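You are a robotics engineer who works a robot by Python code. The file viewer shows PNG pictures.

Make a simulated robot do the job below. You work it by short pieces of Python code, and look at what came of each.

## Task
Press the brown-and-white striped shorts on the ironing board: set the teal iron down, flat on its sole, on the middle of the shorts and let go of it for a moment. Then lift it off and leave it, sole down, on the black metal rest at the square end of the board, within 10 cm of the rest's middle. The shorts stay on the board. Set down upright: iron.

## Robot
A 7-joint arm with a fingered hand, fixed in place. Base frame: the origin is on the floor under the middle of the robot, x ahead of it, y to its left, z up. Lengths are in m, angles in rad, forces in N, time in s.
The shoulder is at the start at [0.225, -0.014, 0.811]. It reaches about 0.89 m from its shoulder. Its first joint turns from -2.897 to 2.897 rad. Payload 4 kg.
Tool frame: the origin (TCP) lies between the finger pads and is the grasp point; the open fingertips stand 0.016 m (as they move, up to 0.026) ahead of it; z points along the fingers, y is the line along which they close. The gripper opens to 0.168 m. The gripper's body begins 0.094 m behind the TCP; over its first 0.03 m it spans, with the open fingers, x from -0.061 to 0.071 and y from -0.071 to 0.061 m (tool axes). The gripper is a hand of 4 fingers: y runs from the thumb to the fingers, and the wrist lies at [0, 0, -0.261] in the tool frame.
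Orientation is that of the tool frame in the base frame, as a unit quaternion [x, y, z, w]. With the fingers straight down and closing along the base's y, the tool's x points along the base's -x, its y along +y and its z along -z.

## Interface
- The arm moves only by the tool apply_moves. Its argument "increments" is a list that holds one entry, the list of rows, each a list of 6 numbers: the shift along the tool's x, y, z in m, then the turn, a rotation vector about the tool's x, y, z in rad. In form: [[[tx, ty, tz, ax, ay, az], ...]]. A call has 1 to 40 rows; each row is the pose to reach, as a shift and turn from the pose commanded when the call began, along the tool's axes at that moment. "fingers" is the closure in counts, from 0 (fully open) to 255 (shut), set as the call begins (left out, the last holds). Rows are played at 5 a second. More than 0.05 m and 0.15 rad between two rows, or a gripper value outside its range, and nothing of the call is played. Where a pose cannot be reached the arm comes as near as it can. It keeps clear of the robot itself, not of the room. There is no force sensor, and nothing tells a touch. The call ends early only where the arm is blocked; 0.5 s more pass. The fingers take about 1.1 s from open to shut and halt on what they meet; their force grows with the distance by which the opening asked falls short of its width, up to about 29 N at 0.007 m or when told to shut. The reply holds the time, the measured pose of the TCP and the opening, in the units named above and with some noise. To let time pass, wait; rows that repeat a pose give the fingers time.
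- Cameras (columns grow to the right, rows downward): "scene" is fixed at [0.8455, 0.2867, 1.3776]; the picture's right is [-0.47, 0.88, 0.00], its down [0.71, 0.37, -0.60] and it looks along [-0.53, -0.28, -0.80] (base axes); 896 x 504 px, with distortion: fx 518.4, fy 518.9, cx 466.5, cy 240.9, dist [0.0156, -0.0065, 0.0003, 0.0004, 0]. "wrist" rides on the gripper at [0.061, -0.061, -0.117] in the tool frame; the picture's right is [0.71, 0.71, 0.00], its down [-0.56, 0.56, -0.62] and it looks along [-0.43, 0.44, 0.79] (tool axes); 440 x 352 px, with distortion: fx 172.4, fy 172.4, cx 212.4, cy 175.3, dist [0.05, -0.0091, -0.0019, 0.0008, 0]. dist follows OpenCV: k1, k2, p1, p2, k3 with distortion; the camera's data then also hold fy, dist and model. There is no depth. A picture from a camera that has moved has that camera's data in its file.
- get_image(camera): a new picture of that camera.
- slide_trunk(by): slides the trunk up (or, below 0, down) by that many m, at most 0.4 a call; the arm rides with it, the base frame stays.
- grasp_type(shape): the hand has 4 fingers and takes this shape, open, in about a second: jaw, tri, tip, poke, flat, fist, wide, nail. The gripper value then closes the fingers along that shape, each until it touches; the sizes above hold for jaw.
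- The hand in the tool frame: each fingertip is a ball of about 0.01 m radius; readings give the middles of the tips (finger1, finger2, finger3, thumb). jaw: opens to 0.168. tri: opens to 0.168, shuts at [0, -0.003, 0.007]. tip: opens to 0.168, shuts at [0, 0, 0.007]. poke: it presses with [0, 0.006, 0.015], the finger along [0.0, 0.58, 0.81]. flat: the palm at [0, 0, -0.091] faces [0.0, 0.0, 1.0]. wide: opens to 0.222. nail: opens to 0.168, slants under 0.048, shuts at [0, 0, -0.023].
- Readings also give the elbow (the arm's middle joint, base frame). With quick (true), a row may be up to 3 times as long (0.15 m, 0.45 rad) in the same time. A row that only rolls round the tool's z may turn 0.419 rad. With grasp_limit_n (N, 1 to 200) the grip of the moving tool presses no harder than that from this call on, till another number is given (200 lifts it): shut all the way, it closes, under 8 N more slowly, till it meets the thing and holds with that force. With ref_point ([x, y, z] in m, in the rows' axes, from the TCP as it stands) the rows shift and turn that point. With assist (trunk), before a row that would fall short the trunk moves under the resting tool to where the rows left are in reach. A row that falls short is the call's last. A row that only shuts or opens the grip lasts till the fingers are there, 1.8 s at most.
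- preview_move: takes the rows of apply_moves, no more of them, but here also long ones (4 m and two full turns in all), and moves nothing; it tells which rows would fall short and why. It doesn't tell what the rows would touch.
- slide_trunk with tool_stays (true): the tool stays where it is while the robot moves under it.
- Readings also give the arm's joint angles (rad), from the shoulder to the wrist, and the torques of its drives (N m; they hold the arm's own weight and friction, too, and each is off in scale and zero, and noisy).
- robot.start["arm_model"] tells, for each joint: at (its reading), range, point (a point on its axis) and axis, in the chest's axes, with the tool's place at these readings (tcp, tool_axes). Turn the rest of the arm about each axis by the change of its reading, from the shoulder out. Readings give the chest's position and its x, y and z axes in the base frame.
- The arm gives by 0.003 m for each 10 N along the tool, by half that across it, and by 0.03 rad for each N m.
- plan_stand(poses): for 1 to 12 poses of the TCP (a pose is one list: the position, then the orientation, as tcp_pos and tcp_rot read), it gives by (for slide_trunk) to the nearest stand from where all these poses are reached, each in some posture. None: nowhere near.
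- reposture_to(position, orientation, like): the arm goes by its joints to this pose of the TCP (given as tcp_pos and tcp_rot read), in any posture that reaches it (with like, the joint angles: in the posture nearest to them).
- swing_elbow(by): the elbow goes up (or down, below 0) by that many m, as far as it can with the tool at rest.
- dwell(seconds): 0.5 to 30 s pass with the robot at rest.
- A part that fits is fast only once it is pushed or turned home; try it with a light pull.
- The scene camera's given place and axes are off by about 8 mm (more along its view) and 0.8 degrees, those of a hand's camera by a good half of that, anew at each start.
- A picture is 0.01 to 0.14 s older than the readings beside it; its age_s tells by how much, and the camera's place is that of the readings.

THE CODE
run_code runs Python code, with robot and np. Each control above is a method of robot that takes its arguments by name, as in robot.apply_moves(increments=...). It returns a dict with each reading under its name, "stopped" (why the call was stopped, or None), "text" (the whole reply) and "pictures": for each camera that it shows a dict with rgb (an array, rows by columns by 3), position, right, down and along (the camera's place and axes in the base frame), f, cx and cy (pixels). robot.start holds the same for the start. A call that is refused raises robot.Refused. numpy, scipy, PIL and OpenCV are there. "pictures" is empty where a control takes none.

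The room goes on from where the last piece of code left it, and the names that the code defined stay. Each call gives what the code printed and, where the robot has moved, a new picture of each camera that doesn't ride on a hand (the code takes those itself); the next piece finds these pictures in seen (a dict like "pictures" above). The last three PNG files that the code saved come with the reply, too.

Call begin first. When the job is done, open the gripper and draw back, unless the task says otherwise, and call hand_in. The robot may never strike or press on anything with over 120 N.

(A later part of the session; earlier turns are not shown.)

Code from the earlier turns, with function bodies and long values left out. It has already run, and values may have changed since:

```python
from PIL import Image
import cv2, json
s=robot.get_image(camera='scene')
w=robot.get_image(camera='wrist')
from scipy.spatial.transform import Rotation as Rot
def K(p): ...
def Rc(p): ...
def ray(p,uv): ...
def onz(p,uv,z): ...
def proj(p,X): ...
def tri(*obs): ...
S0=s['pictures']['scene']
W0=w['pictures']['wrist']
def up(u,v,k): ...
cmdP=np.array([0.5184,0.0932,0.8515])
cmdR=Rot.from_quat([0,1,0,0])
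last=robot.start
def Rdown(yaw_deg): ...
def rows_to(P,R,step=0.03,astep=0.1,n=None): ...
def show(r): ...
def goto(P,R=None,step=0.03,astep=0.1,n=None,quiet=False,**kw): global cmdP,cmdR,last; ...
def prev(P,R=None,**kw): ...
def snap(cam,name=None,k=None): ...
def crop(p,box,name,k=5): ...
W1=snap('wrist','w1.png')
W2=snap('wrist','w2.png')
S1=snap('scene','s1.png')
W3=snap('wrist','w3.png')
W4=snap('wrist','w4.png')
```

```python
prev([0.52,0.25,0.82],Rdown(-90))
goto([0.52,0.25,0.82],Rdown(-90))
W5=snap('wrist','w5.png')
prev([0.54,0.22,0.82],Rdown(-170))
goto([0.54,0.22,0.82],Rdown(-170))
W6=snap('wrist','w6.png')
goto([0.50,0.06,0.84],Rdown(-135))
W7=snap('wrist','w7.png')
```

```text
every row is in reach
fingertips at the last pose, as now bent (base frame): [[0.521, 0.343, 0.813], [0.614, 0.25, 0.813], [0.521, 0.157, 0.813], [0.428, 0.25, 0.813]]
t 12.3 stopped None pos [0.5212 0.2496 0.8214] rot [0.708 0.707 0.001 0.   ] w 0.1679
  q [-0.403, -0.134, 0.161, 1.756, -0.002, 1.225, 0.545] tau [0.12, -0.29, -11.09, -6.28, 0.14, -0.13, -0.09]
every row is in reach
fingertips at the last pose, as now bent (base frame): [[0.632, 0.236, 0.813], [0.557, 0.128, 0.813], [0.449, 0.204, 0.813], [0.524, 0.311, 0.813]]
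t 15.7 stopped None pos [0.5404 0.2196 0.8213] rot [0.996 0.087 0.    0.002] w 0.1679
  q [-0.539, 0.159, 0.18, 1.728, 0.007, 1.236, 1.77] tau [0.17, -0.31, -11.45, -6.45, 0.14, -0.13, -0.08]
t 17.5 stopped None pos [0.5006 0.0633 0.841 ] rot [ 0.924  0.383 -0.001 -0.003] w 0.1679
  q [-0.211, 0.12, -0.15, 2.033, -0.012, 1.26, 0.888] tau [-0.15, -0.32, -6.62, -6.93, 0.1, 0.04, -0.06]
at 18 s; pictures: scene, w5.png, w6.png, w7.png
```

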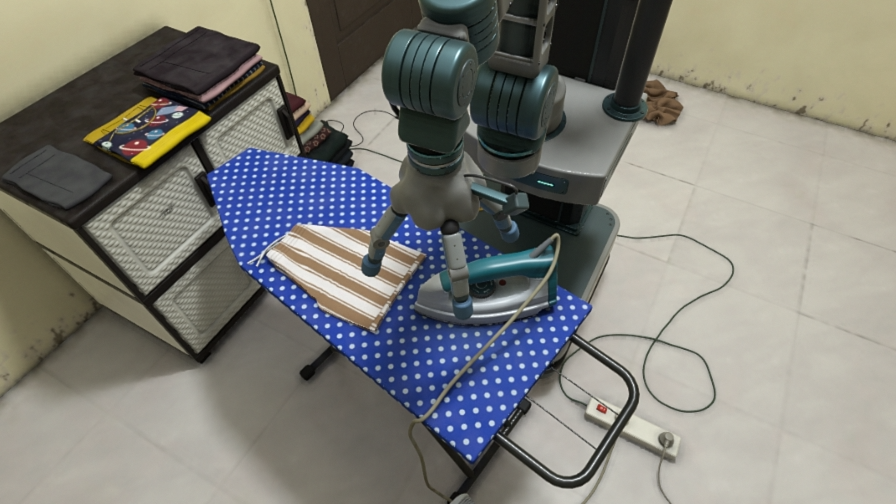

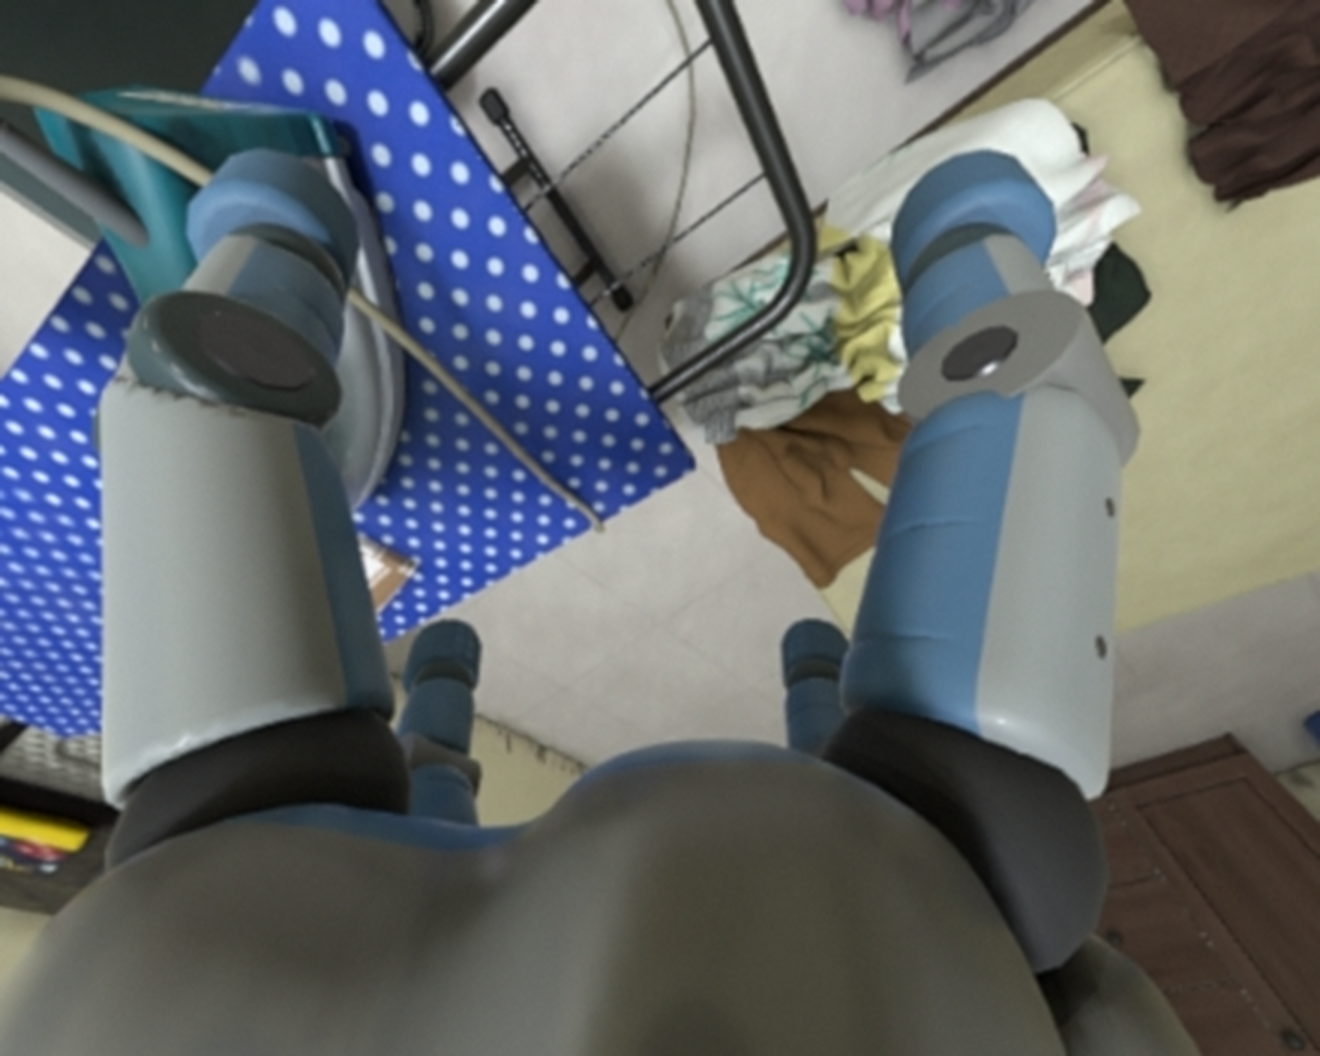

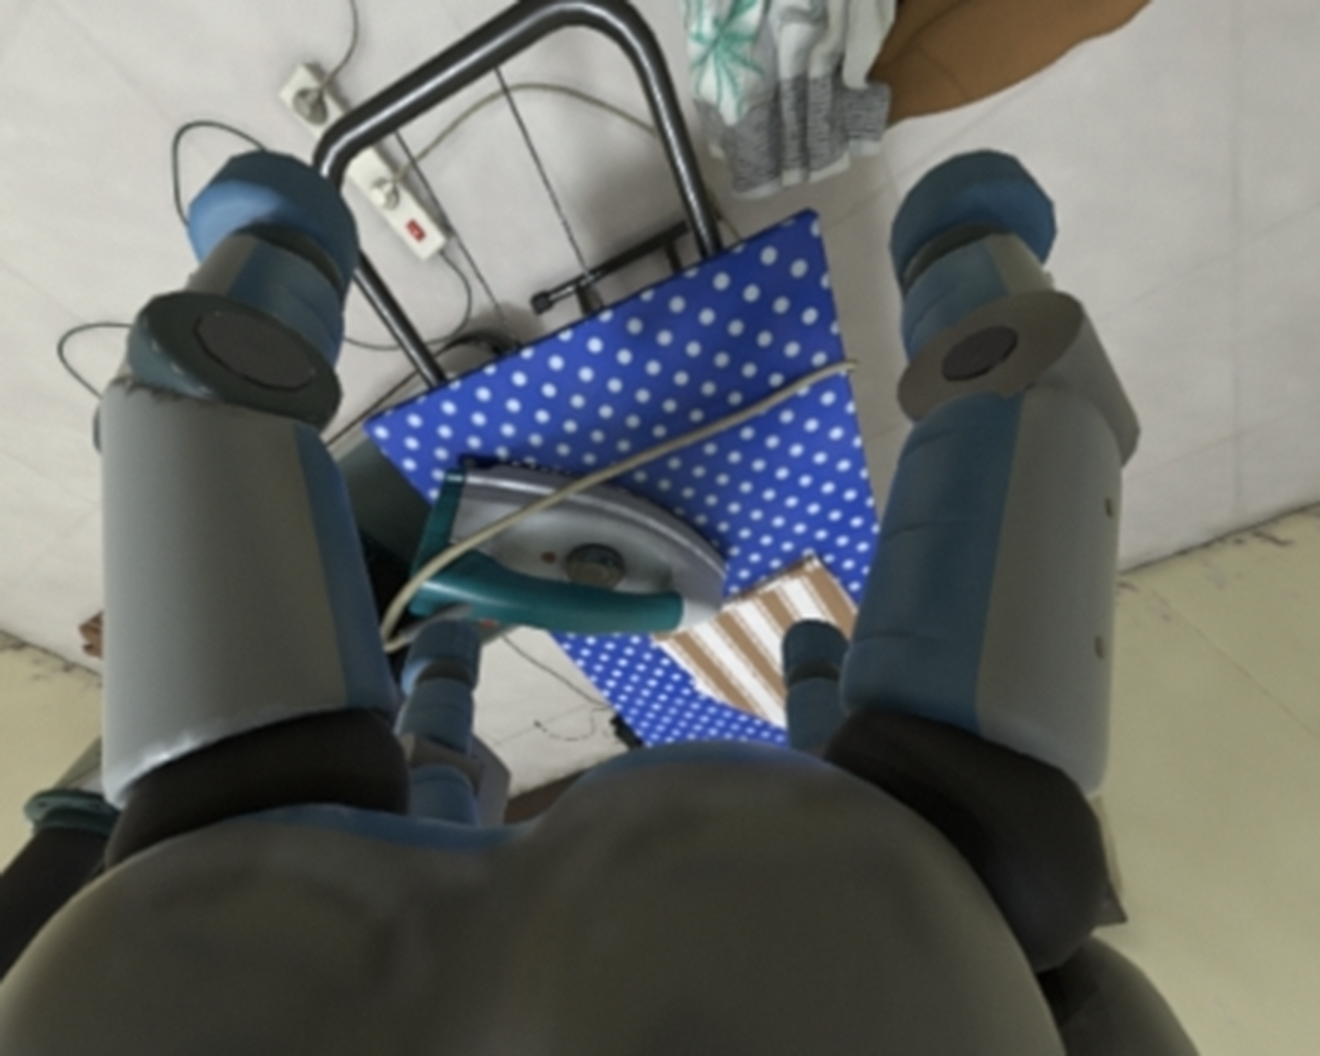

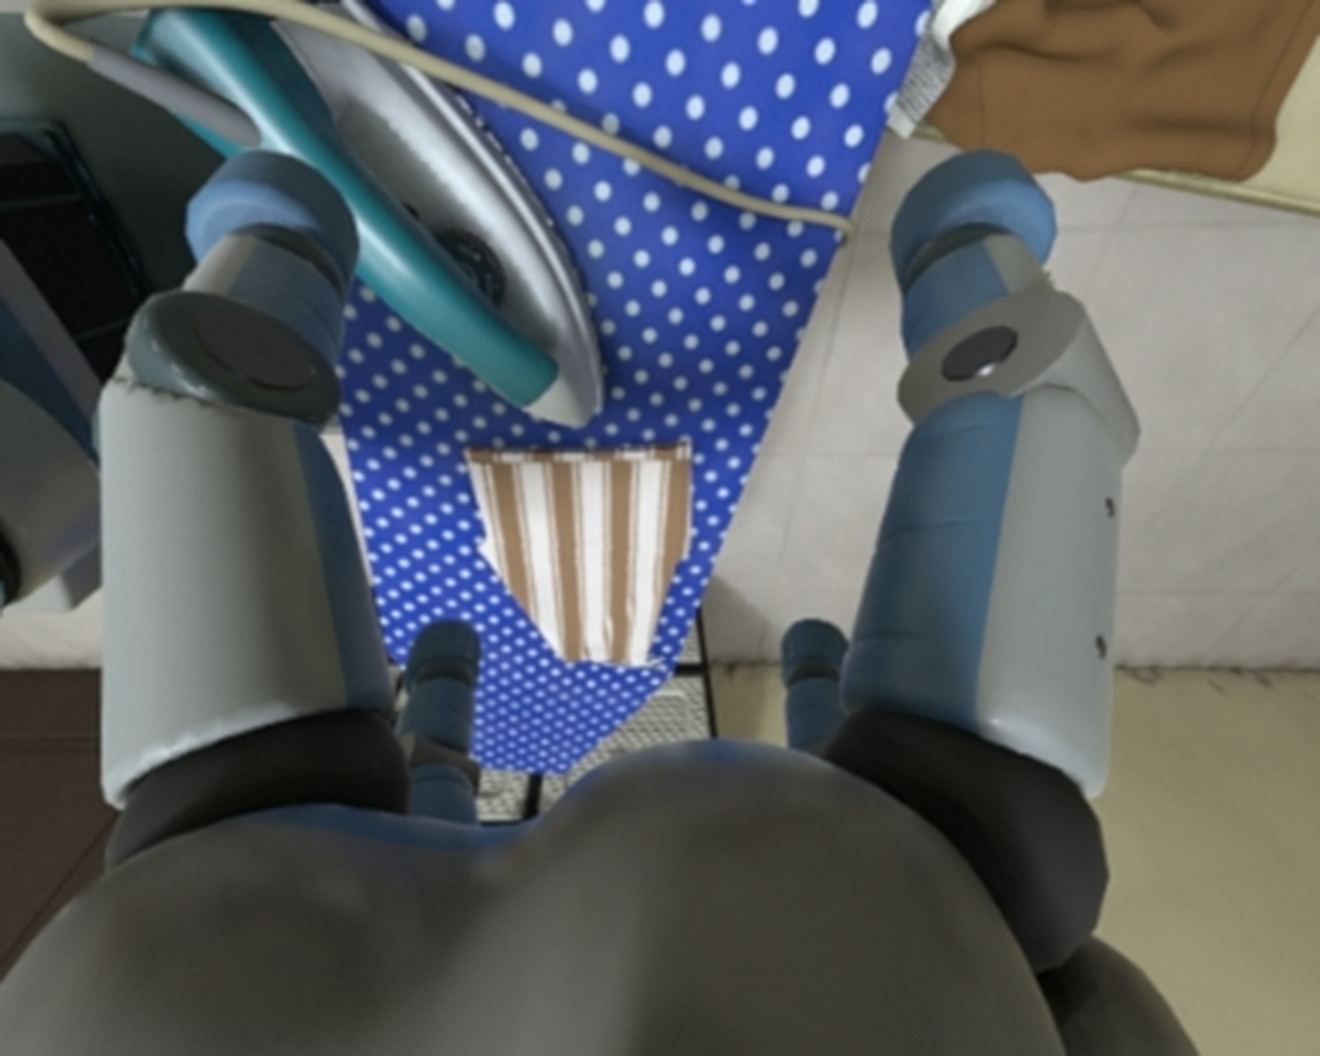

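```python
from scipy.optimize import least_squares
V={'S':S1,'0':W0,'1':W1,'2':W2,'3':W3,'4':W4,'5':W5,'6':W6,'7':W7}
pts={
'A':{'S':(945,925),'0':(612,472),'1':(628,588),'3':(540,521),'4':(388,373),'5':(696,466),'6':(814,209)},
'B':{'S':(1184,611),'4':(809,20),'6':(363,425)},
'C':{'S':(754,665),'0':(415,106),'1':(497,368),'2':(685,523),'5':(417,567),'6':(815,555),'7':(690,441)},
'D':{'S':(852,512),'1':(661,158),'2':(849,394),'7':(467,450)},
'E':{'S':(595,449),'2':(551,170),'7':(565,660)},
'F':{'S':(532,511),'2':(468,293)},
'G':{'S':(768,464),'2':(785,285),'7':(479,545)},
'light':{'S':(1005,565),'1':(808,378),'6':(548,557)},
'sw':{'S':(1203,817),'4':(799,99),'6':(416,231)},
}
def uvof(k,uv): return np.array(up(*uv,2 if k=='S' else 3))
def corr(p,c):
    q=dict(p); R=Rc(p); R2=R@Rot.from_rotvec(c[3:6]).as_matrix()
    q['position']=np.array(p['position'])+R@c[:3]; q['right'],q['down'],q['along']=R2.T; return q
names=list(pts)
X0=np.array([tri(*[(V[k],uvof(k,uv)) for k,uv in pts[n].items()])[0] for n in names])
def res(x):
    cs,cw=x[:6],x[6:12];X=x[12:].reshape(-1,3)
    C={k:corr(p,cs if k=='S' else cw) for k,p in V.items()}
    r=[cs[:3]/0.008,cs[3:]/0.012,cw[:3]/0.004,cw[3:]/0.007]
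    for n,P in zip(names,X):
        for k,uv in pts[n].items(): r.append((proj(C[k],P)[0]-uvof(k,uv))/0.8)
    return np.concatenate(r)
sol=least_squares(res,np.r_[np.zeros(12),X0.ravel()],loss='soft_l1')
cs,cw=sol.x[:6],sol.x[6:12]
print(cs.round(4),cw.round(4),np.sqrt(np.mean(sol.fun[12:]**2)))
for n,P in zip(names,sol.x[12:].reshape(-1,3)): print(n,P.round(4))
C={k:corr(p,cs if k=='S' else cw) for k,p in V.items()}
# dots
def dots(p):
    im=p['rgb'].astype(float); k=4
    big=cv2.resize(p['rgb'],None,fx=k,fy=k,interpolation=cv2.INTER_CUBIC).astype(float)
    blue=(big[...,2]>big[...,0]*1.7+15)&(big[...,2]>big[...,1]*1.35)
    n,lab,st,cen=cv2.connectedComponentsWithStats((~blue).astype(np.uint8))
    out=[]
    for i in range(1,n):
        a=st[i,4]
        if 60<a<1300 and a>0.6*st[i,2]*st[i,3] and 0.5<st[i,2]/st[i,3]<2 and st[i,0]>0 and st[i,1]>0:
            out.append((cen[i]+.5)/k-.5)
    return np.array(out)
D={k:dots(p) for k,p in V.items()}
print({k:len(d) for k,d in D.items()})
import matplotlib; matplotlib.use('Agg'); import matplotlib.pyplot as plt
plt.figure(figsize=(14,9))
for k in V:
    P=np.array([onz(C[k],uv,0.552) for uv in D[k]]); plt.plot(P[:,1],-P[:,0],'.',label=k,ms=4)
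plt.axis('equal');plt.legend();plt.savefig('d.png')
```

```text
[-0.0027 -0.0037 -0.0042  0.0157 -0.0028 -0.0054] [0.001  0.0005 0.0024 0.0044 0.0021 0.0017] 0.5576323995855851
A [0.6511 0.1911 0.5715]
B [0.3183 0.257  0.5808]
C [ 0.5451 -0.0558  0.581 ]
D [ 0.363  -0.0618  0.5814]
E [ 0.4194 -0.3263  0.5847]
F [ 0.5125 -0.3223  0.5942]
G [ 0.3526 -0.1652  0.5804]
light [0.3738 0.1037 0.6214]
sw [0.2381 0.3662 0.0248]
{'S': 298, '0': 83, '1': 118, '2': 150, '3': 96, '4': 57, '5': 144, '6': 104, '7': 155}
Traceback (most recent call last):
  File "code6", line 47, in <module>
    import matplotlib; matplotlib.use('Agg'); import matplotlib.pyplot as plt
    ^^^^^^^^^^^^^^^^^
ModuleNotFoundError: No module named 'matplotlib'
at 18 s; pictures: none, as the robot has not moved
```

```python
from scipy.spatial import cKDTree
zb=0.577
img=np.full((1000,1600,3),255,np.uint8)
cols=[(0,0,0),(255,0,0),(0,160,0),(0,0,255),(255,128,0),(200,0,200),(0,200,200),(128,128,0),(128,128,128)]
for (k,c) in zip(V,cols):
    for uv in D[k]:
        P=onz(C[k],uv,zb); cv2.circle(img,(int((P[1]+0.55)*1800),int((P[0]-0.18)*1800)),3,c,-1)
Image.fromarray(img).save('d.png')
```

```text
at 18 s; pictures: d.png
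```

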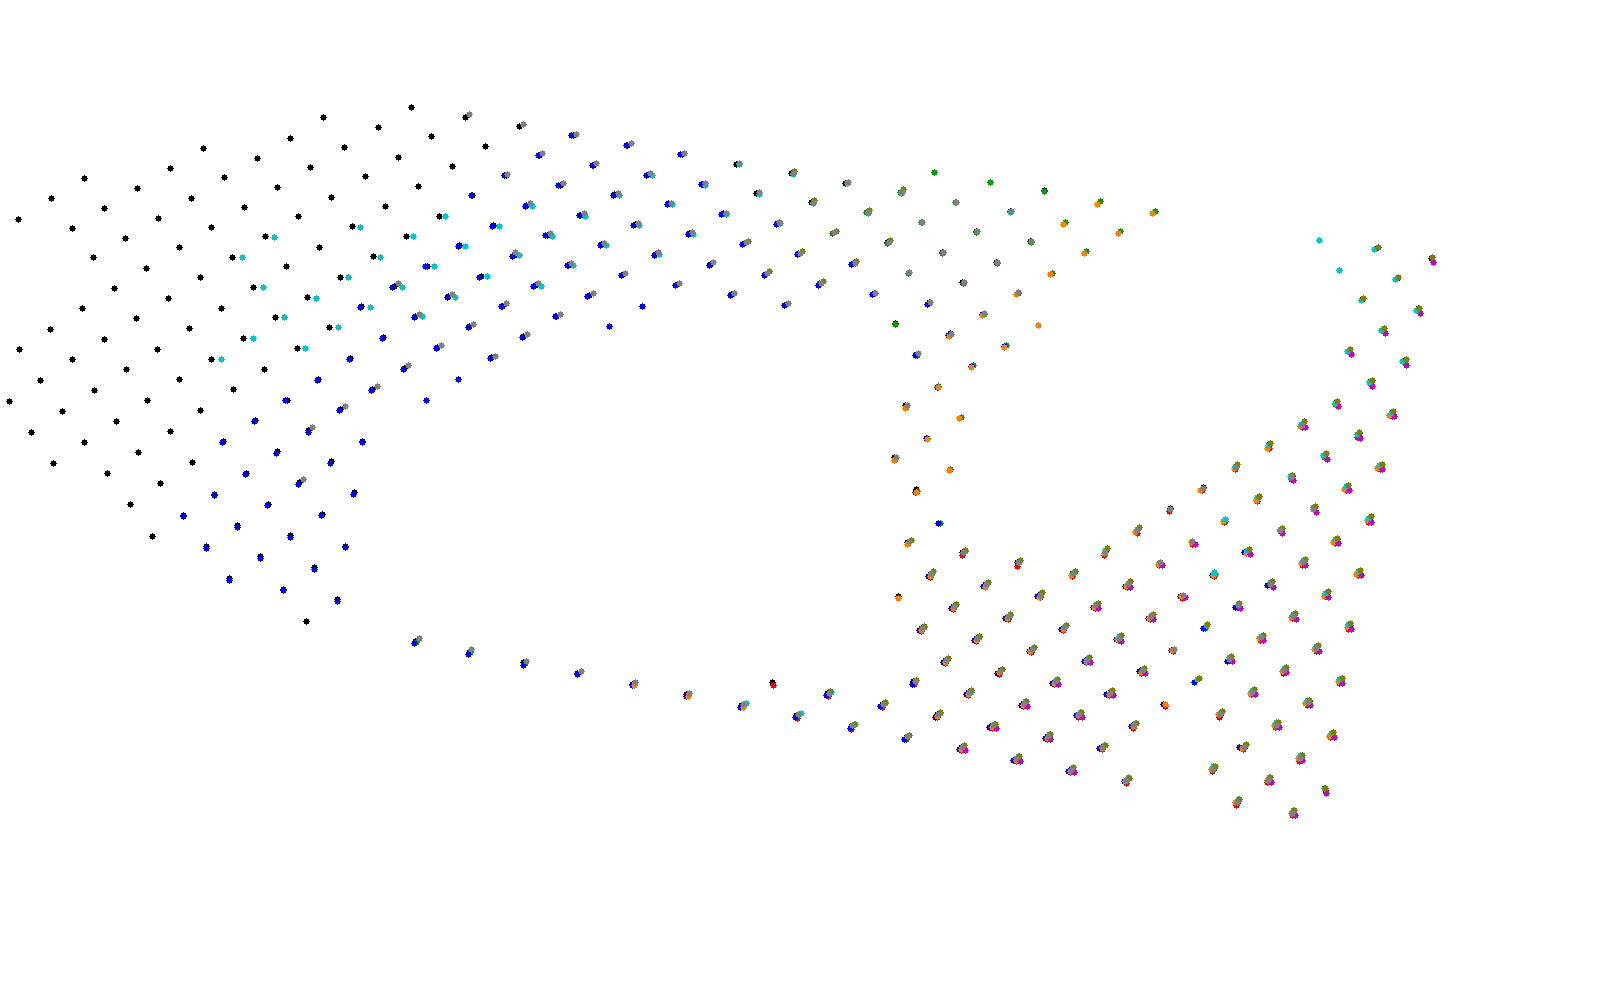

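```python
PS=np.array([onz(C['S'],uv,zb)[:2] for uv in D['S']])
o=PS[np.argmin(np.linalg.norm(PS-[0.56,0.08],axis=1))]
a=np.array([31,21])/1800.; b=np.array([-21,33])/1800.
for rad in (0.06,0.12,0.25,1):
    m=np.linalg.norm(PS-o,axis=1)<rad
    ij=np.round(np.linalg.solve(np.c_[a,b],(PS[m]-o).T).T)
    sol_,*_=np.linalg.lstsq(np.c_[np.ones(m.sum()),ij],PS[m],rcond=None); o,a,b=sol_
print(o,a,b)
IJ={};DD={}
for k in V:
    P=np.array([onz(C[k],uv,zb)[:2] for uv in D[k]]); f=np.linalg.solve(np.c_[a,b],(P-o).T).T
    m=np.abs(f-np.round(f)).max(1)<0.3; IJ[k]=np.round(f[m]);DD[k]=D[k][m]
wk=[k for k in V if k!='S']
def unpack(x):
    cs,cw=x[:6],x[6:12]; L=x[12:19]; e=x[19:19+6*len(wk)].reshape(-1,6); X=x[19+6*len(wk):].reshape(-1,3)
    Cc={'S':corr(V['S'],cs)}
    for k,ee in zip(wk,e): Cc[k]=corr(V[k],cw+ee)
    return cs,cw,L,e,X,Cc
def res2(x):
    cs,cw,L,e,X,Cc=unpack(x)
    r=[cs[:3]/0.008,cs[3:]/0.012,cw[:3]/0.004,cw[3:]/0.007,(e[:,:3]/0.0007).ravel(),(e[:,3:]/0.002).ravel()]
    for k in V:
        P=np.c_[L[:2]+IJ[k]@L[2:6].reshape(2,2),np.full(len(IJ[k]),L[6])]
        r.append(((proj(Cc[k],P)-DD[k])/0.5).ravel())
    for n,P in zip(names,X):
        for k,uv in pts[n].items(): r.append((proj(Cc[k],P)[0]-uvof(k,uv))/1.0)
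    return np.concatenate(r)
sol2=least_squares(res2,np.r_[cs,cw,o,a,b,zb,np.zeros(6*len(wk)),sol.x[12:]],loss='soft_l1',x_scale='jac')
cs,cw,L,e,X,C=unpack(sol2.x)
print(cs.round(4),cw.round(4),L.round(4),np.sqrt(np.mean(sol2.fun**2)))
print(e.round(4))
for n,P in zip(names,X): print(n,P.round(4))
zb=L[6]
def ortho(p,z,xr=(0.2,0.75),yr=(-0.45,0.5),sc=1600,grid=True):
    xs=np.arange(xr[0],xr[1],1/sc);ys=np.arange(yr[0],yr[1],1/sc)
    Y,Xg=np.meshgrid(ys,xs);P=np.c_[Xg.ravel(),Y.ravel(),np.full(Xg.size,z)]
    Xc=(P-p['position'])@Rc(p); n=Xc[:,:2]/Xc[:,2:]; r2=(n**2).sum(1); k1,k2,p1,p2,k3=p['dist']
    f=1+k1*r2+k2*r2**2
    u=(n[:,0]*f+2*p1*n[:,0]*n[:,1]+p2*(r2+2*n[:,0]**2))*p['f']+p['cx']; v=(n[:,1]*f+p1*(r2+2*n[:,1]**2)+2*p2*n[:,0]*n[:,1])*p['fy']+p['cy']
    bad=(Xc[:,2]<=0)|(r2>4);u[bad]=-10
    im=cv2.remap(p['rgb'],u.reshape(Xg.shape).astype('f4'),v.reshape(Xg.shape).astype('f4'),cv2.INTER_CUBIC)
    if grid:
        for x in np.arange(np.ceil(xr[0]*20)/20,xr[1],0.05):
            cv2.line(im,(0,int((x-xr[0])*sc)),(im.shape[1],int((x-xr[0])*sc)),(255,255,0),1);cv2.putText(im,'%.2f'%x,(0,int((x-xr[0])*sc)-2),0,0.5,(255,0,0),2)
        for y in np.arange(np.ceil(yr[0]*20)/20,yr[1],0.05):
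            cv2.line(im,(int((y-yr[0])*sc),0),(int((y-yr[0])*sc),im.shape[0]),(255,255,0),1);cv2.putText(im,'%.2f'%y,(int((y-yr[0])*sc)+2,14),0,0.5,(255,0,0),2)
    return im
Image.fromarray(ortho(C['S'],zb)).save('o.png')
Image.fromarray(ortho(C['3'],zb+0.01,(0.2,0.6),(-0.1,0.3),2500)).save('o2.png')
```

```text
[0.55356442 0.08657542] [0.01788449 0.01273322] [-0.01202271  0.01778817]
[ 0.0012  0.0082 -0.004   0.0297 -0.0084 -0.0063] [ 0.0048  0.0004  0.0001  0.0014 -0.0044 -0.0052] [ 0.5529  0.085   0.0177  0.0127 -0.0119  0.0178  0.5795] 1.1262553624996512
[[ 0.0007  0.0002  0.0004  0.0012 -0.0011  0.0017]
 [-0.0001  0.0003 -0.0024  0.0008  0.0002 -0.0008]
 [-0.0001  0.0004 -0.0043 -0.0005  0.0003 -0.001 ]
 [ 0.0006  0.001  -0.0006  0.0016  0.0002  0.0018]
 [-0.0006 -0.0024  0.0007  0.0016 -0.0004 -0.0009]
 [-0.0005  0.0002  0.0028 -0.0004 -0.0006 -0.0007]
 [-0.0001 -0.0005  0.0028 -0.0028  0.0042  0.0013]
 [ 0.0003 -0.0004 -0.0004 -0.0035 -0.001  -0.001 ]]
A [0.6509 0.1905 0.5742]
B [0.3174 0.2544 0.5807]
C [ 0.5453 -0.0559  0.5833]
D [ 0.362  -0.0634  0.5836]
E [ 0.4191 -0.3287  0.5874]
F [ 0.5129 -0.324   0.5961]
G [ 0.3517 -0.1672  0.5832]
light [0.3734 0.1021 0.6224]
sw [0.2471 0.3564 0.0597]
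at 18 s; pictures: o.png, o2.png
```

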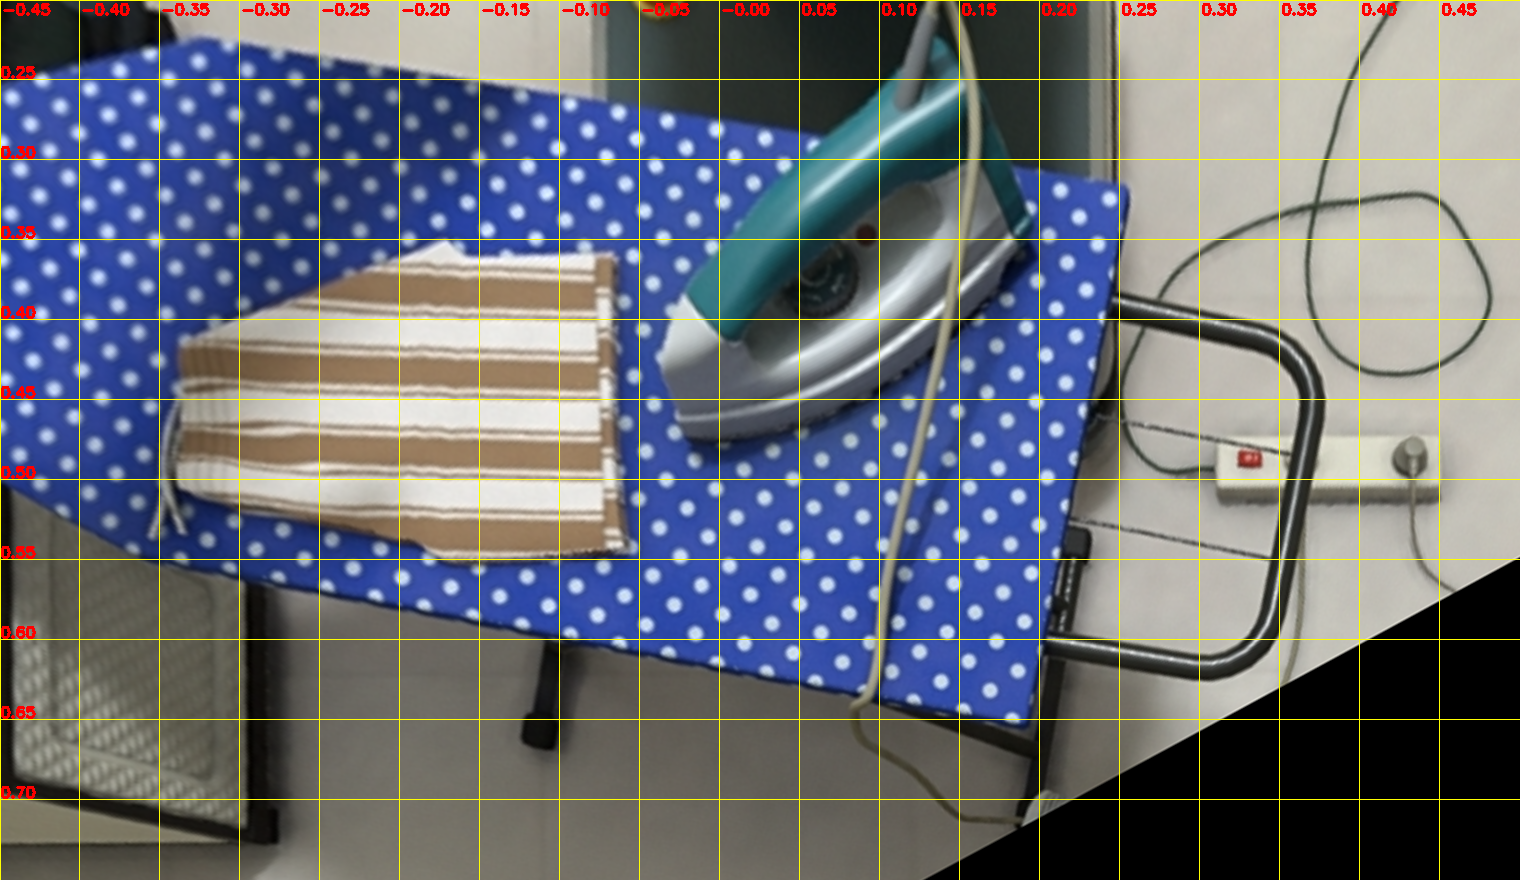

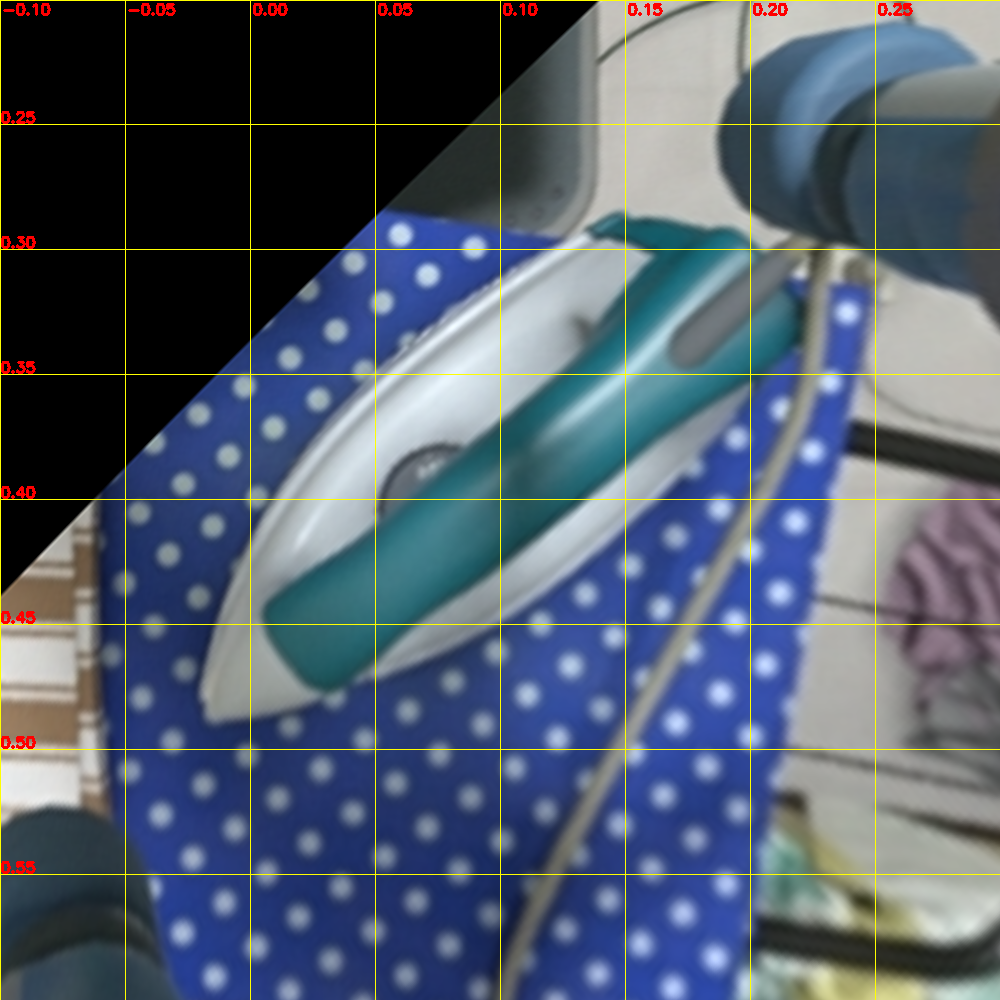

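```python
from scipy.sparse import lil_matrix
keys={}
for k in V:
    for ij,uv in zip(IJ[k],DD[k]): keys.setdefault(tuple(ij),{})[k]=uv
keys={a_:b_ for a_,b_ in keys.items() if len(b_)>=2}
kl=list(keys); print(len(kl))
idx={k:np.array([i for i,q in enumerate(kl) if k in keys[q]]) for k in V}
obs={k:np.array([keys[kl[i]][k] for i in idx[k]]) for k in V}
def rays(p,uvs):
    n=cv2.undistortPoints(np.array(uvs,float)[:,None],K(p),np.array(p['dist'],float))[:,0]
    d=np.c_[n,np.ones(len(n))]@Rc(p).T; return np.array(p['position']),d
def unpack3(x):
    cs,cw=x[:6],x[6:12]; L=x[12:15]; e=x[15:15+6*len(wk)].reshape(-1,6); X=x[15+6*len(wk):].reshape(-1,3)
    Cc={'S':corr(V['S'],cs)}
    for k,ee in zip(wk,e): Cc[k]=corr(V[k],cw+ee)
    return cs,cw,L,e,X,Cc
def res3(x):
    cs,cw,L,e,X,Cc=unpack3(x)
    r=[cs[:3]/0.008,cs[3:]/0.012,cw[:3]/0.004,cw[3:]/0.007,(e[:,:3]/0.0005).ravel(),(e[:,3:]/0.0015).ravel(),L[1:]/0.004]
    nrm=np.array([-L[1],-L[2],1]); p0=np.array([0.45,0,L[0]])
    acc=np.zeros((len(kl),3));ws=np.zeros(len(kl))
    for k in V:
        o_,d=rays(Cc[k],obs[k]); t=((p0-o_)@nrm)/(d@nrm); w_=(Cc[k]['f']/t)**2
        acc[idx[k]]+=(o_+d*t[:,None])*w_[:,None]; ws[idx[k]]+=w_
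    P=acc/ws[:,None]
    for k in V: r.append(((proj(Cc[k],P[idx[k]])-obs[k])/0.4).ravel())
    for n,Pp in zip(names,X):
        for k,uv in pts[n].items(): r.append((proj(Cc[k],Pp)[0]-uvof(k,uv))/1.0)
    return np.concatenate(r)
sol3=least_squares(res3,np.r_[sol.x[:12],0.578,0,0,np.zeros(6*len(wk)),sol.x[12:]],loss='soft_l1',x_scale='jac')
cs,cw,L,e,X,C=unpack3(sol3.x)
print(cs.round(4),cw.round(4),L.round(4),np.sqrt(np.mean(sol3.fun**2)))
print(e.round(4))
for n,P in zip(names,X): print(n,P.round(4))
zb=L[0]
def T(**o): return tri(*[(C[k[1:]],uvof(k[1:],uv)) for k,uv in o.items()])
print('wire1 out',T(_S=(1236,830),_4=(706,353),_5=(711,41),_6=(396,132)))
print('wire2 out',T(_S=(1192,897),_4=(636,400),_5=(765,176),_6=(497,67)))
print('tube near base',T(_S=(1146,677),_4=(710,110),_5=(438,76),_6=(437,382),_3=(808,370)))
print('tube far base',T(_S=(996,875),_4=(456,324),_5=(654,396),_6=(711,254),_3=(600,490)))
print('sleeve base',T(_S=(1064,511),_0=(1010,98),_3=(788,267),_7=(257,137),_5=(146,238)))
print('sleeve top',T(_S=(1101,482),_0=(1167,72),_3=(880,268),_7=(92,56)))
print('nose rim',T(_S=(831,607),_0=(543,50),_3=(441,208),_1=(592,349),_2=(766,510)))
```

```text
184
[-0.0057  0.0058 -0.0056  0.0255  0.0004 -0.0054] [0.003  0.     0.0003 0.0021 0.0004 0.0001] [ 0.5773 -0.0013 -0.0012] 0.17864596510319208
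[[ 0.0001 -0.      0.0002 -0.      0.0004 -0.0005]
 [-0.0003 -0.0001  0.0004  0.0001 -0.0006 -0.0006]
 [ 0.     -0.0001  0.0002  0.     -0.0002  0.0009]
 [ 0.0003  0.0004 -0.0005 -0.0005 -0.      0.0011]
 [-0.0001 -0.0003 -0.0002  0.0018 -0.0002 -0.0008]
 [ 0.0003  0.0002 -0.0006 -0.0007  0.0001  0.0006]
 [ 0.0001 -0.0002  0.      0.0002  0.0005  0.0008]
 [-0.0005  0.0002  0.0002 -0.0003 -0.     -0.0021]]
A [0.6524 0.1914 0.5716]
B [0.315  0.2569 0.5757]
C [ 0.5452 -0.0557  0.5815]
D [ 0.3624 -0.0619  0.5822]
E [ 0.4187 -0.3263  0.5857]
F [ 0.512  -0.3223  0.5941]
G [ 0.352  -0.1652  0.5817]
light [0.3738 0.1036 0.621 ]
sw [0.2388 0.3645 0.035 ]
wire1 out (array([0.4705, 0.3617, 0.5465]), [0.0005, 0.0006, 0.0005, 0.0008])
wire2 out (array([0.5388, 0.3478, 0.5492]), [0.0006, 0.0018, 0.0003, 0.001])
tube near base (array([0.3775, 0.2495, 0.5603]), [0.0055, 0.0041, 0.0017, 0.0033, 0.0066])
tube far base (array([0.5912, 0.2074, 0.5576]), [0.0066, 0.0015, 0.0036, 0.0044, 0.0084])
sleeve base (array([0.3476, 0.1391, 0.6878]), [0.0027, 0.0005, 0.001, 0.0009, 0.0015])
sleeve top (array([0.3196, 0.1603, 0.7147]), [0.0027, 0.002, 0.0004, 0.0012])
nose rim (array([ 0.4755, -0.0175,  0.5976]), [0.0039, 0.0015, 0.0056, 0.0005, 0.0045])
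at 18 s; pictures: none, as the robot has not moved
```

```python
from scipy.ndimage import map_coordinates
A_=np.array([0.6524,0.1914]);B_=np.array([0.315,0.2569])
ew=(A_-B_)/np.linalg.norm(A_-B_); el=np.array([-ew[1],ew[0]]); Mb=(A_+B_)/2
print('ew',ew,'el',el,'Mb',Mb,np.degrees(np.arctan2(ew[1],ew[0])))
def bw(w_,l_,z): return np.r_[Mb+ew*w_+el*l_,z]
def strip(p,fn,ts,ss):
    P=np.array([fn(t,s_) for t in ts for s_ in ss]); uv=proj(p,P)
    g=p['rgb'].astype(float)
    return np.stack([map_coordinates(g[...,c],[uv[:,1],uv[:,0]],order=1,cval=0) for c in range(3)],-1).reshape(len(ts),len(ss),3)
ims=[]
for k in ['S','4','5','6','3','0']:
    im=strip(C[k],lambda t,s_:bw(t,s_,0.555),np.arange(-0.14,0.14,0.0007),np.arange(-0.02,0.17,0.0007)).astype(np.uint8).copy()
    for t in np.arange(-0.1,0.11,0.05): cv2.line(im,(0,int((t+0.14)/0.0007)),(300,int((t+0.14)/0.0007)),(255,0,0),1)
    for t in np.arange(0,0.16,0.05): cv2.line(im,(int((t+0.02)/0.0007),0),(int((t+0.02)/0.0007),400),(255,0,0),1)
    ims.append(im)
Image.fromarray(np.vstack([np.hstack(ims[:3]),np.hstack(ims[3:])])).resize((1632,1604)).save('o.png')
```

```text
ew [ 0.98167289 -0.19057372] el [0.19057372 0.98167289] Mb [0.4837  0.22415] -10.986267890000203
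at 18 s; pictures: o.png
```

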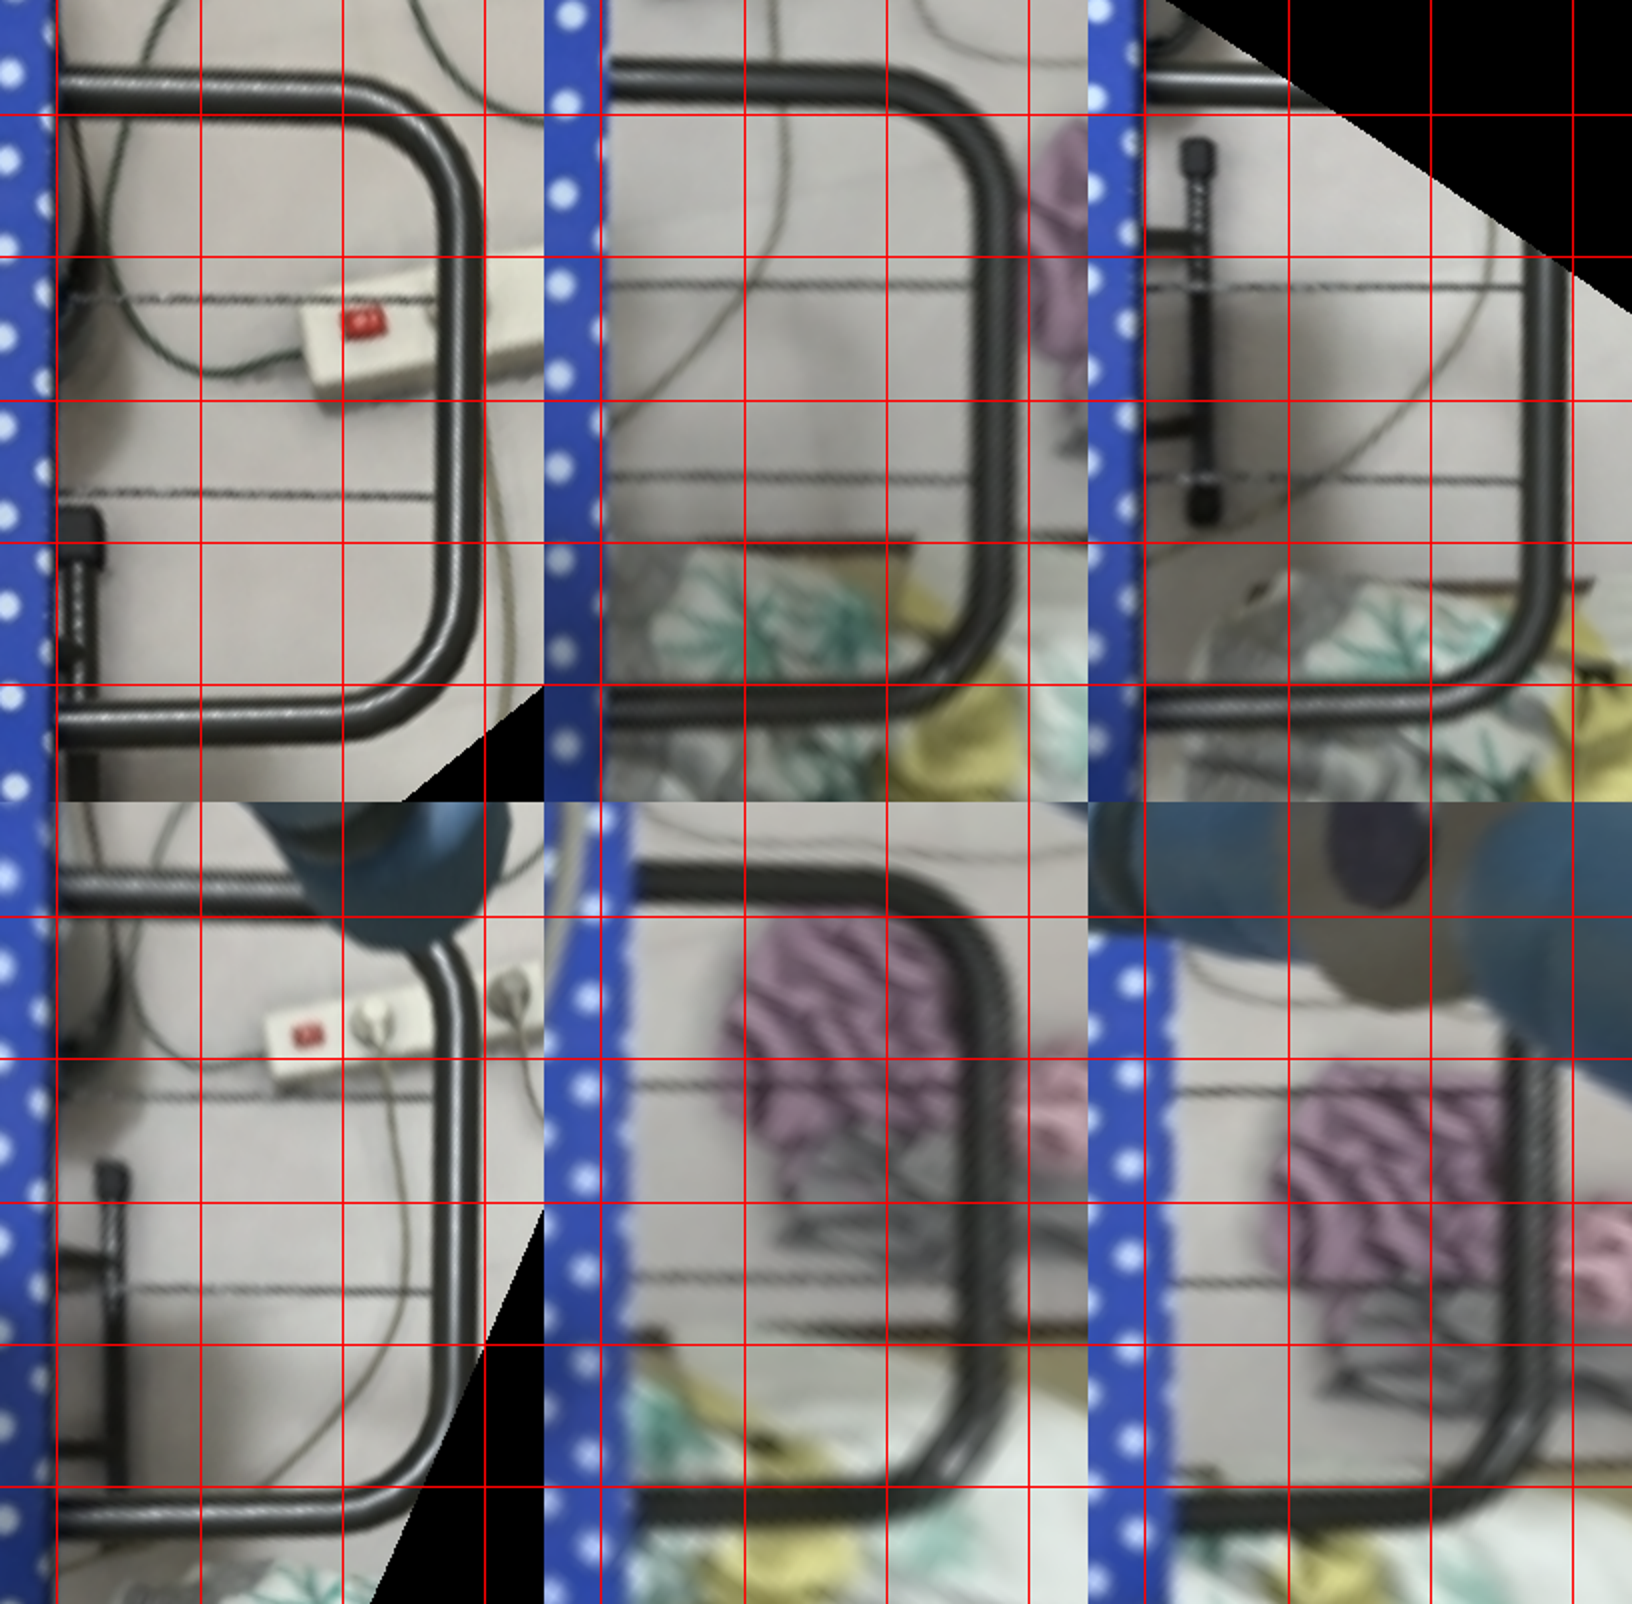

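```python
goto([0.52,-0.12,0.88],Rdown(-45))
Z6=[0.]*6
def fing(c,n=1,**kw):
    global last
    r=robot.apply_moves(increments=[[Z6]*n],fingers=int(c),**kw); last=r
    print('cmd',c,'w',r['width'],r['fingertips'],r['stopped']); return r
tiles=[]
for shp in ['jaw','tri']:
    r=robot.grasp_type(shape=shp); print(shp,r['fingertips'])
    row=[]
    for c in (0,130,200,240):
        fing(c)
        p=snap('scene'); row.append(cv2.resize(p['rgb'][30:290,220:440],None,fx=2,fy=2,interpolation=cv2.INTER_CUBIC))
    tiles.append(np.hstack(row)); fing(0)
Image.fromarray(np.vstack(tiles)).save('h.png')
```

```text
t 21.2 stopped None pos [ 0.5187 -0.1194  0.8799] rot [0.379 0.925 0.001 0.   ] w 0.1679
  q [0.372, -0.175, -0.051, 1.796, -0.016, 1.398, -0.972] tau [-0.2, -0.26, -8.44, -6.32, 0.12, -0.13, -0.06]
jaw [[0.0923, 0.0, 0.0071], [0.0006, 0.093, 0.007], [-0.0926, 0.001, 0.0072], [0.0009, -0.0928, 0.0079]]
cmd 0 w 0.1679 [[0.0923, 0.0, 0.0071], [0.0006, 0.093, 0.007], [-0.0926, 0.001, 0.0072], [0.0009, -0.0928, 0.0079]] None
cmd 130 w 0.079 [[0.0474, -0.0006, 0.0064], [-0.0001, 0.0477, 0.0057], [-0.0475, -0.0003, 0.0051], [-0.0008, -0.0481, 0.0056]] None
cmd 200 w 0.0357 [[0.0254, 0.0006, 0.0059], [0.0011, 0.0236, 0.0053], [-0.0237, 0.0005, 0.0064], [-0.0003, -0.0269, 0.0064]] None
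cmd 240 w 0.0121 [[0.0097, 0.0, 0.004], [-0.0001, 0.0099, 0.0032], [-0.0098, 0.0002, 0.004], [0.0, -0.0101, 0.0039]] None
cmd 0 w 0.168 [[0.0906, 0.0006, 0.0078], [0.0, 0.0905, 0.0074], [-0.0906, -0.0005, 0.0086], [0.0006, -0.0903, 0.0084]] None
tri [[0.0933, -0.0003, 0.0067], [-0.0001, 0.0941, 0.0073], [-0.093, -0.0005, 0.0071], [-0.0007, -0.0929, 0.0064]]
cmd 0 w 0.168 [[0.0933, -0.0003, 0.0067], [-0.0001, 0.0941, 0.0073], [-0.093, -0.0005, 0.0071], [-0.0007, -0.0929, 0.0064]] None
cmd 130 w 0.0811 [[0.0507, -0.0005, 0.0064], [0.0008, 0.0498, 0.0071], [-0.0504, -0.0004, 0.0065], [-0.0002, -0.0511, 0.0075]] None
cmd 200 w 0.0361 [[0.0273, 0.0, 0.0069], [0.0003, 0.0272, 0.0067], [-0.0268, 0.0003, 0.0076], [0.0005, -0.0284, 0.0057]] None
cmd 240 w 0.012 [[0.0128, 0.0, 0.0049], [0.0001, 0.0123, 0.0052], [-0.0125, -0.0005, 0.0045], [0.0005, -0.0142, 0.0057]] None
cmd 0 w 0.167 [[0.0947, 0.0002, 0.0069], [0.0002, 0.0928, 0.0055], [-0.0932, 0.0002, 0.0068], [0.0001, -0.0935, 0.0068]] None
at 36 s; pictures: scene, h.png
```

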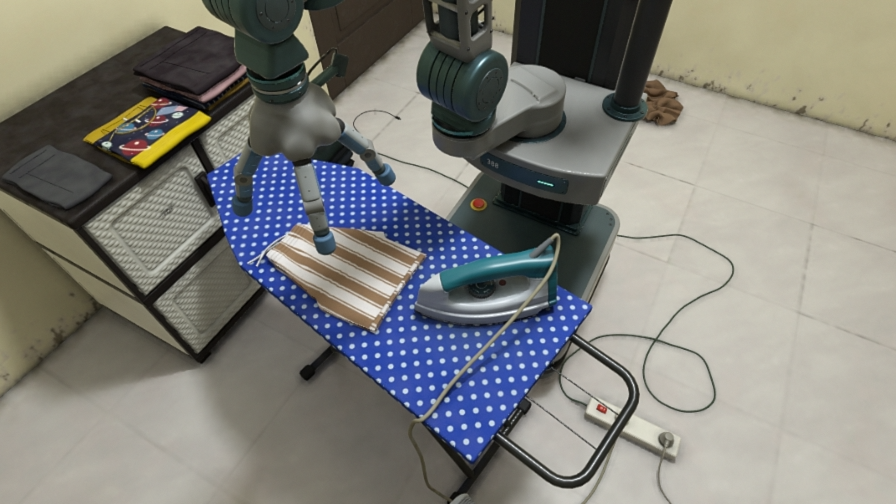

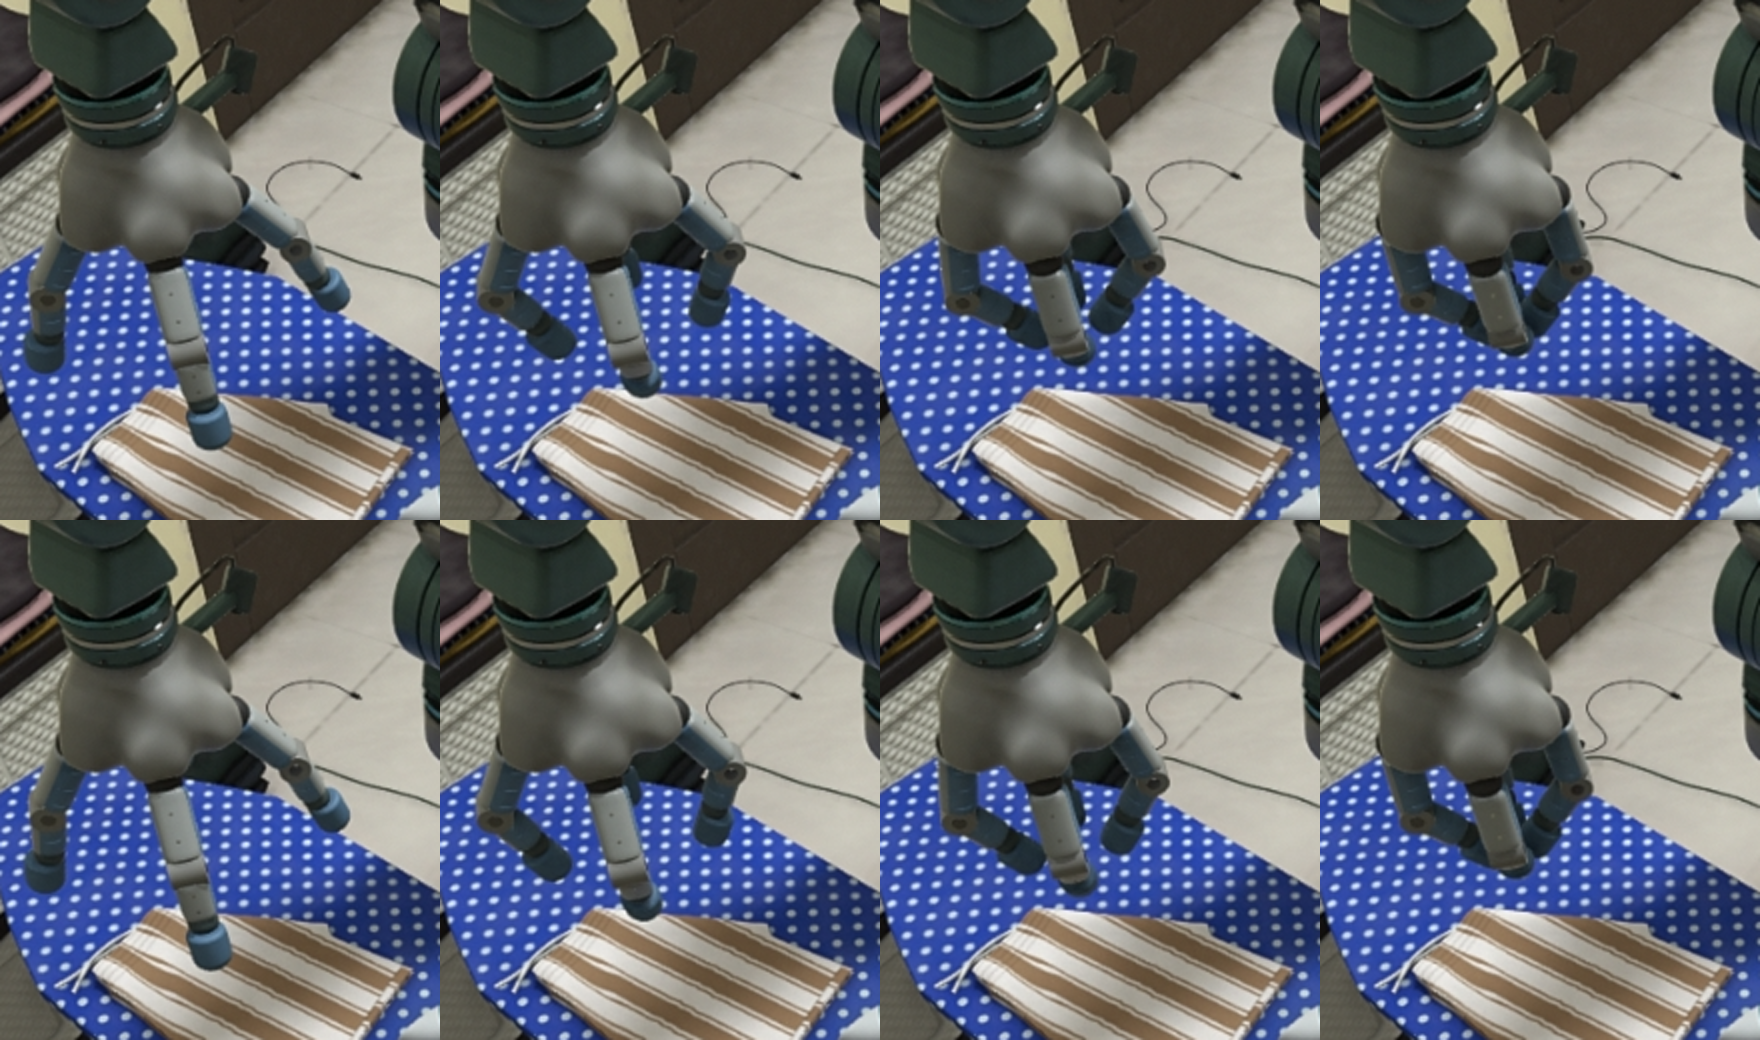

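```python
robot.grasp_type(shape='jaw'); 
def Rtilt(look_deg,tilt_deg):
    R=Rdown(look_deg-45); a_=np.radians(look_deg); ax=np.array([np.sin(a_),-np.cos(a_),0])
    return Rot.from_rotvec(ax*np.radians(tilt_deg))*R
R=Rtilt(-140,30); print(R.as_matrix().round(2))
goto([0.58,0.15,0.86],Rdown(-130))
goto([0.58,0.25,0.82],Rdown(-185))
prev([0.58,0.25,0.68],R)
```

```text
[[ 0.92 -0.01 -0.38]
 [-0.15 -0.94 -0.32]
 [-0.35  0.35 -0.87]]
t 40.0 stopped None pos [0.5807 0.1481 0.8601] rot [ 0.907  0.422 -0.002  0.   ] w 0.1678
  q [-0.304, 0.033, 0.204, 1.562, 0.003, 1.379, 0.967] tau [0.39, 0.3, -11.71, -6.49, -0.03, -0.12, -0.01]
t 42.4 stopped None pos [0.58   0.2493 0.819 ] rot [ 0.999 -0.045 -0.001  0.002] w 0.1678
  q [-0.564, 0.162, 0.37, 1.475, 0.003, 1.3, 2.059] tau [-0.04, 0.42, -13.82, -6.36, 0.06, -0.18, -0.03]
every row is in reach
fingertips at the last pose, as now bent (base frame): [[0.665, 0.234, 0.641], [0.577, 0.161, 0.708], [0.492, 0.261, 0.707], [0.579, 0.335, 0.641]]
at 42 s; pictures: scene
```

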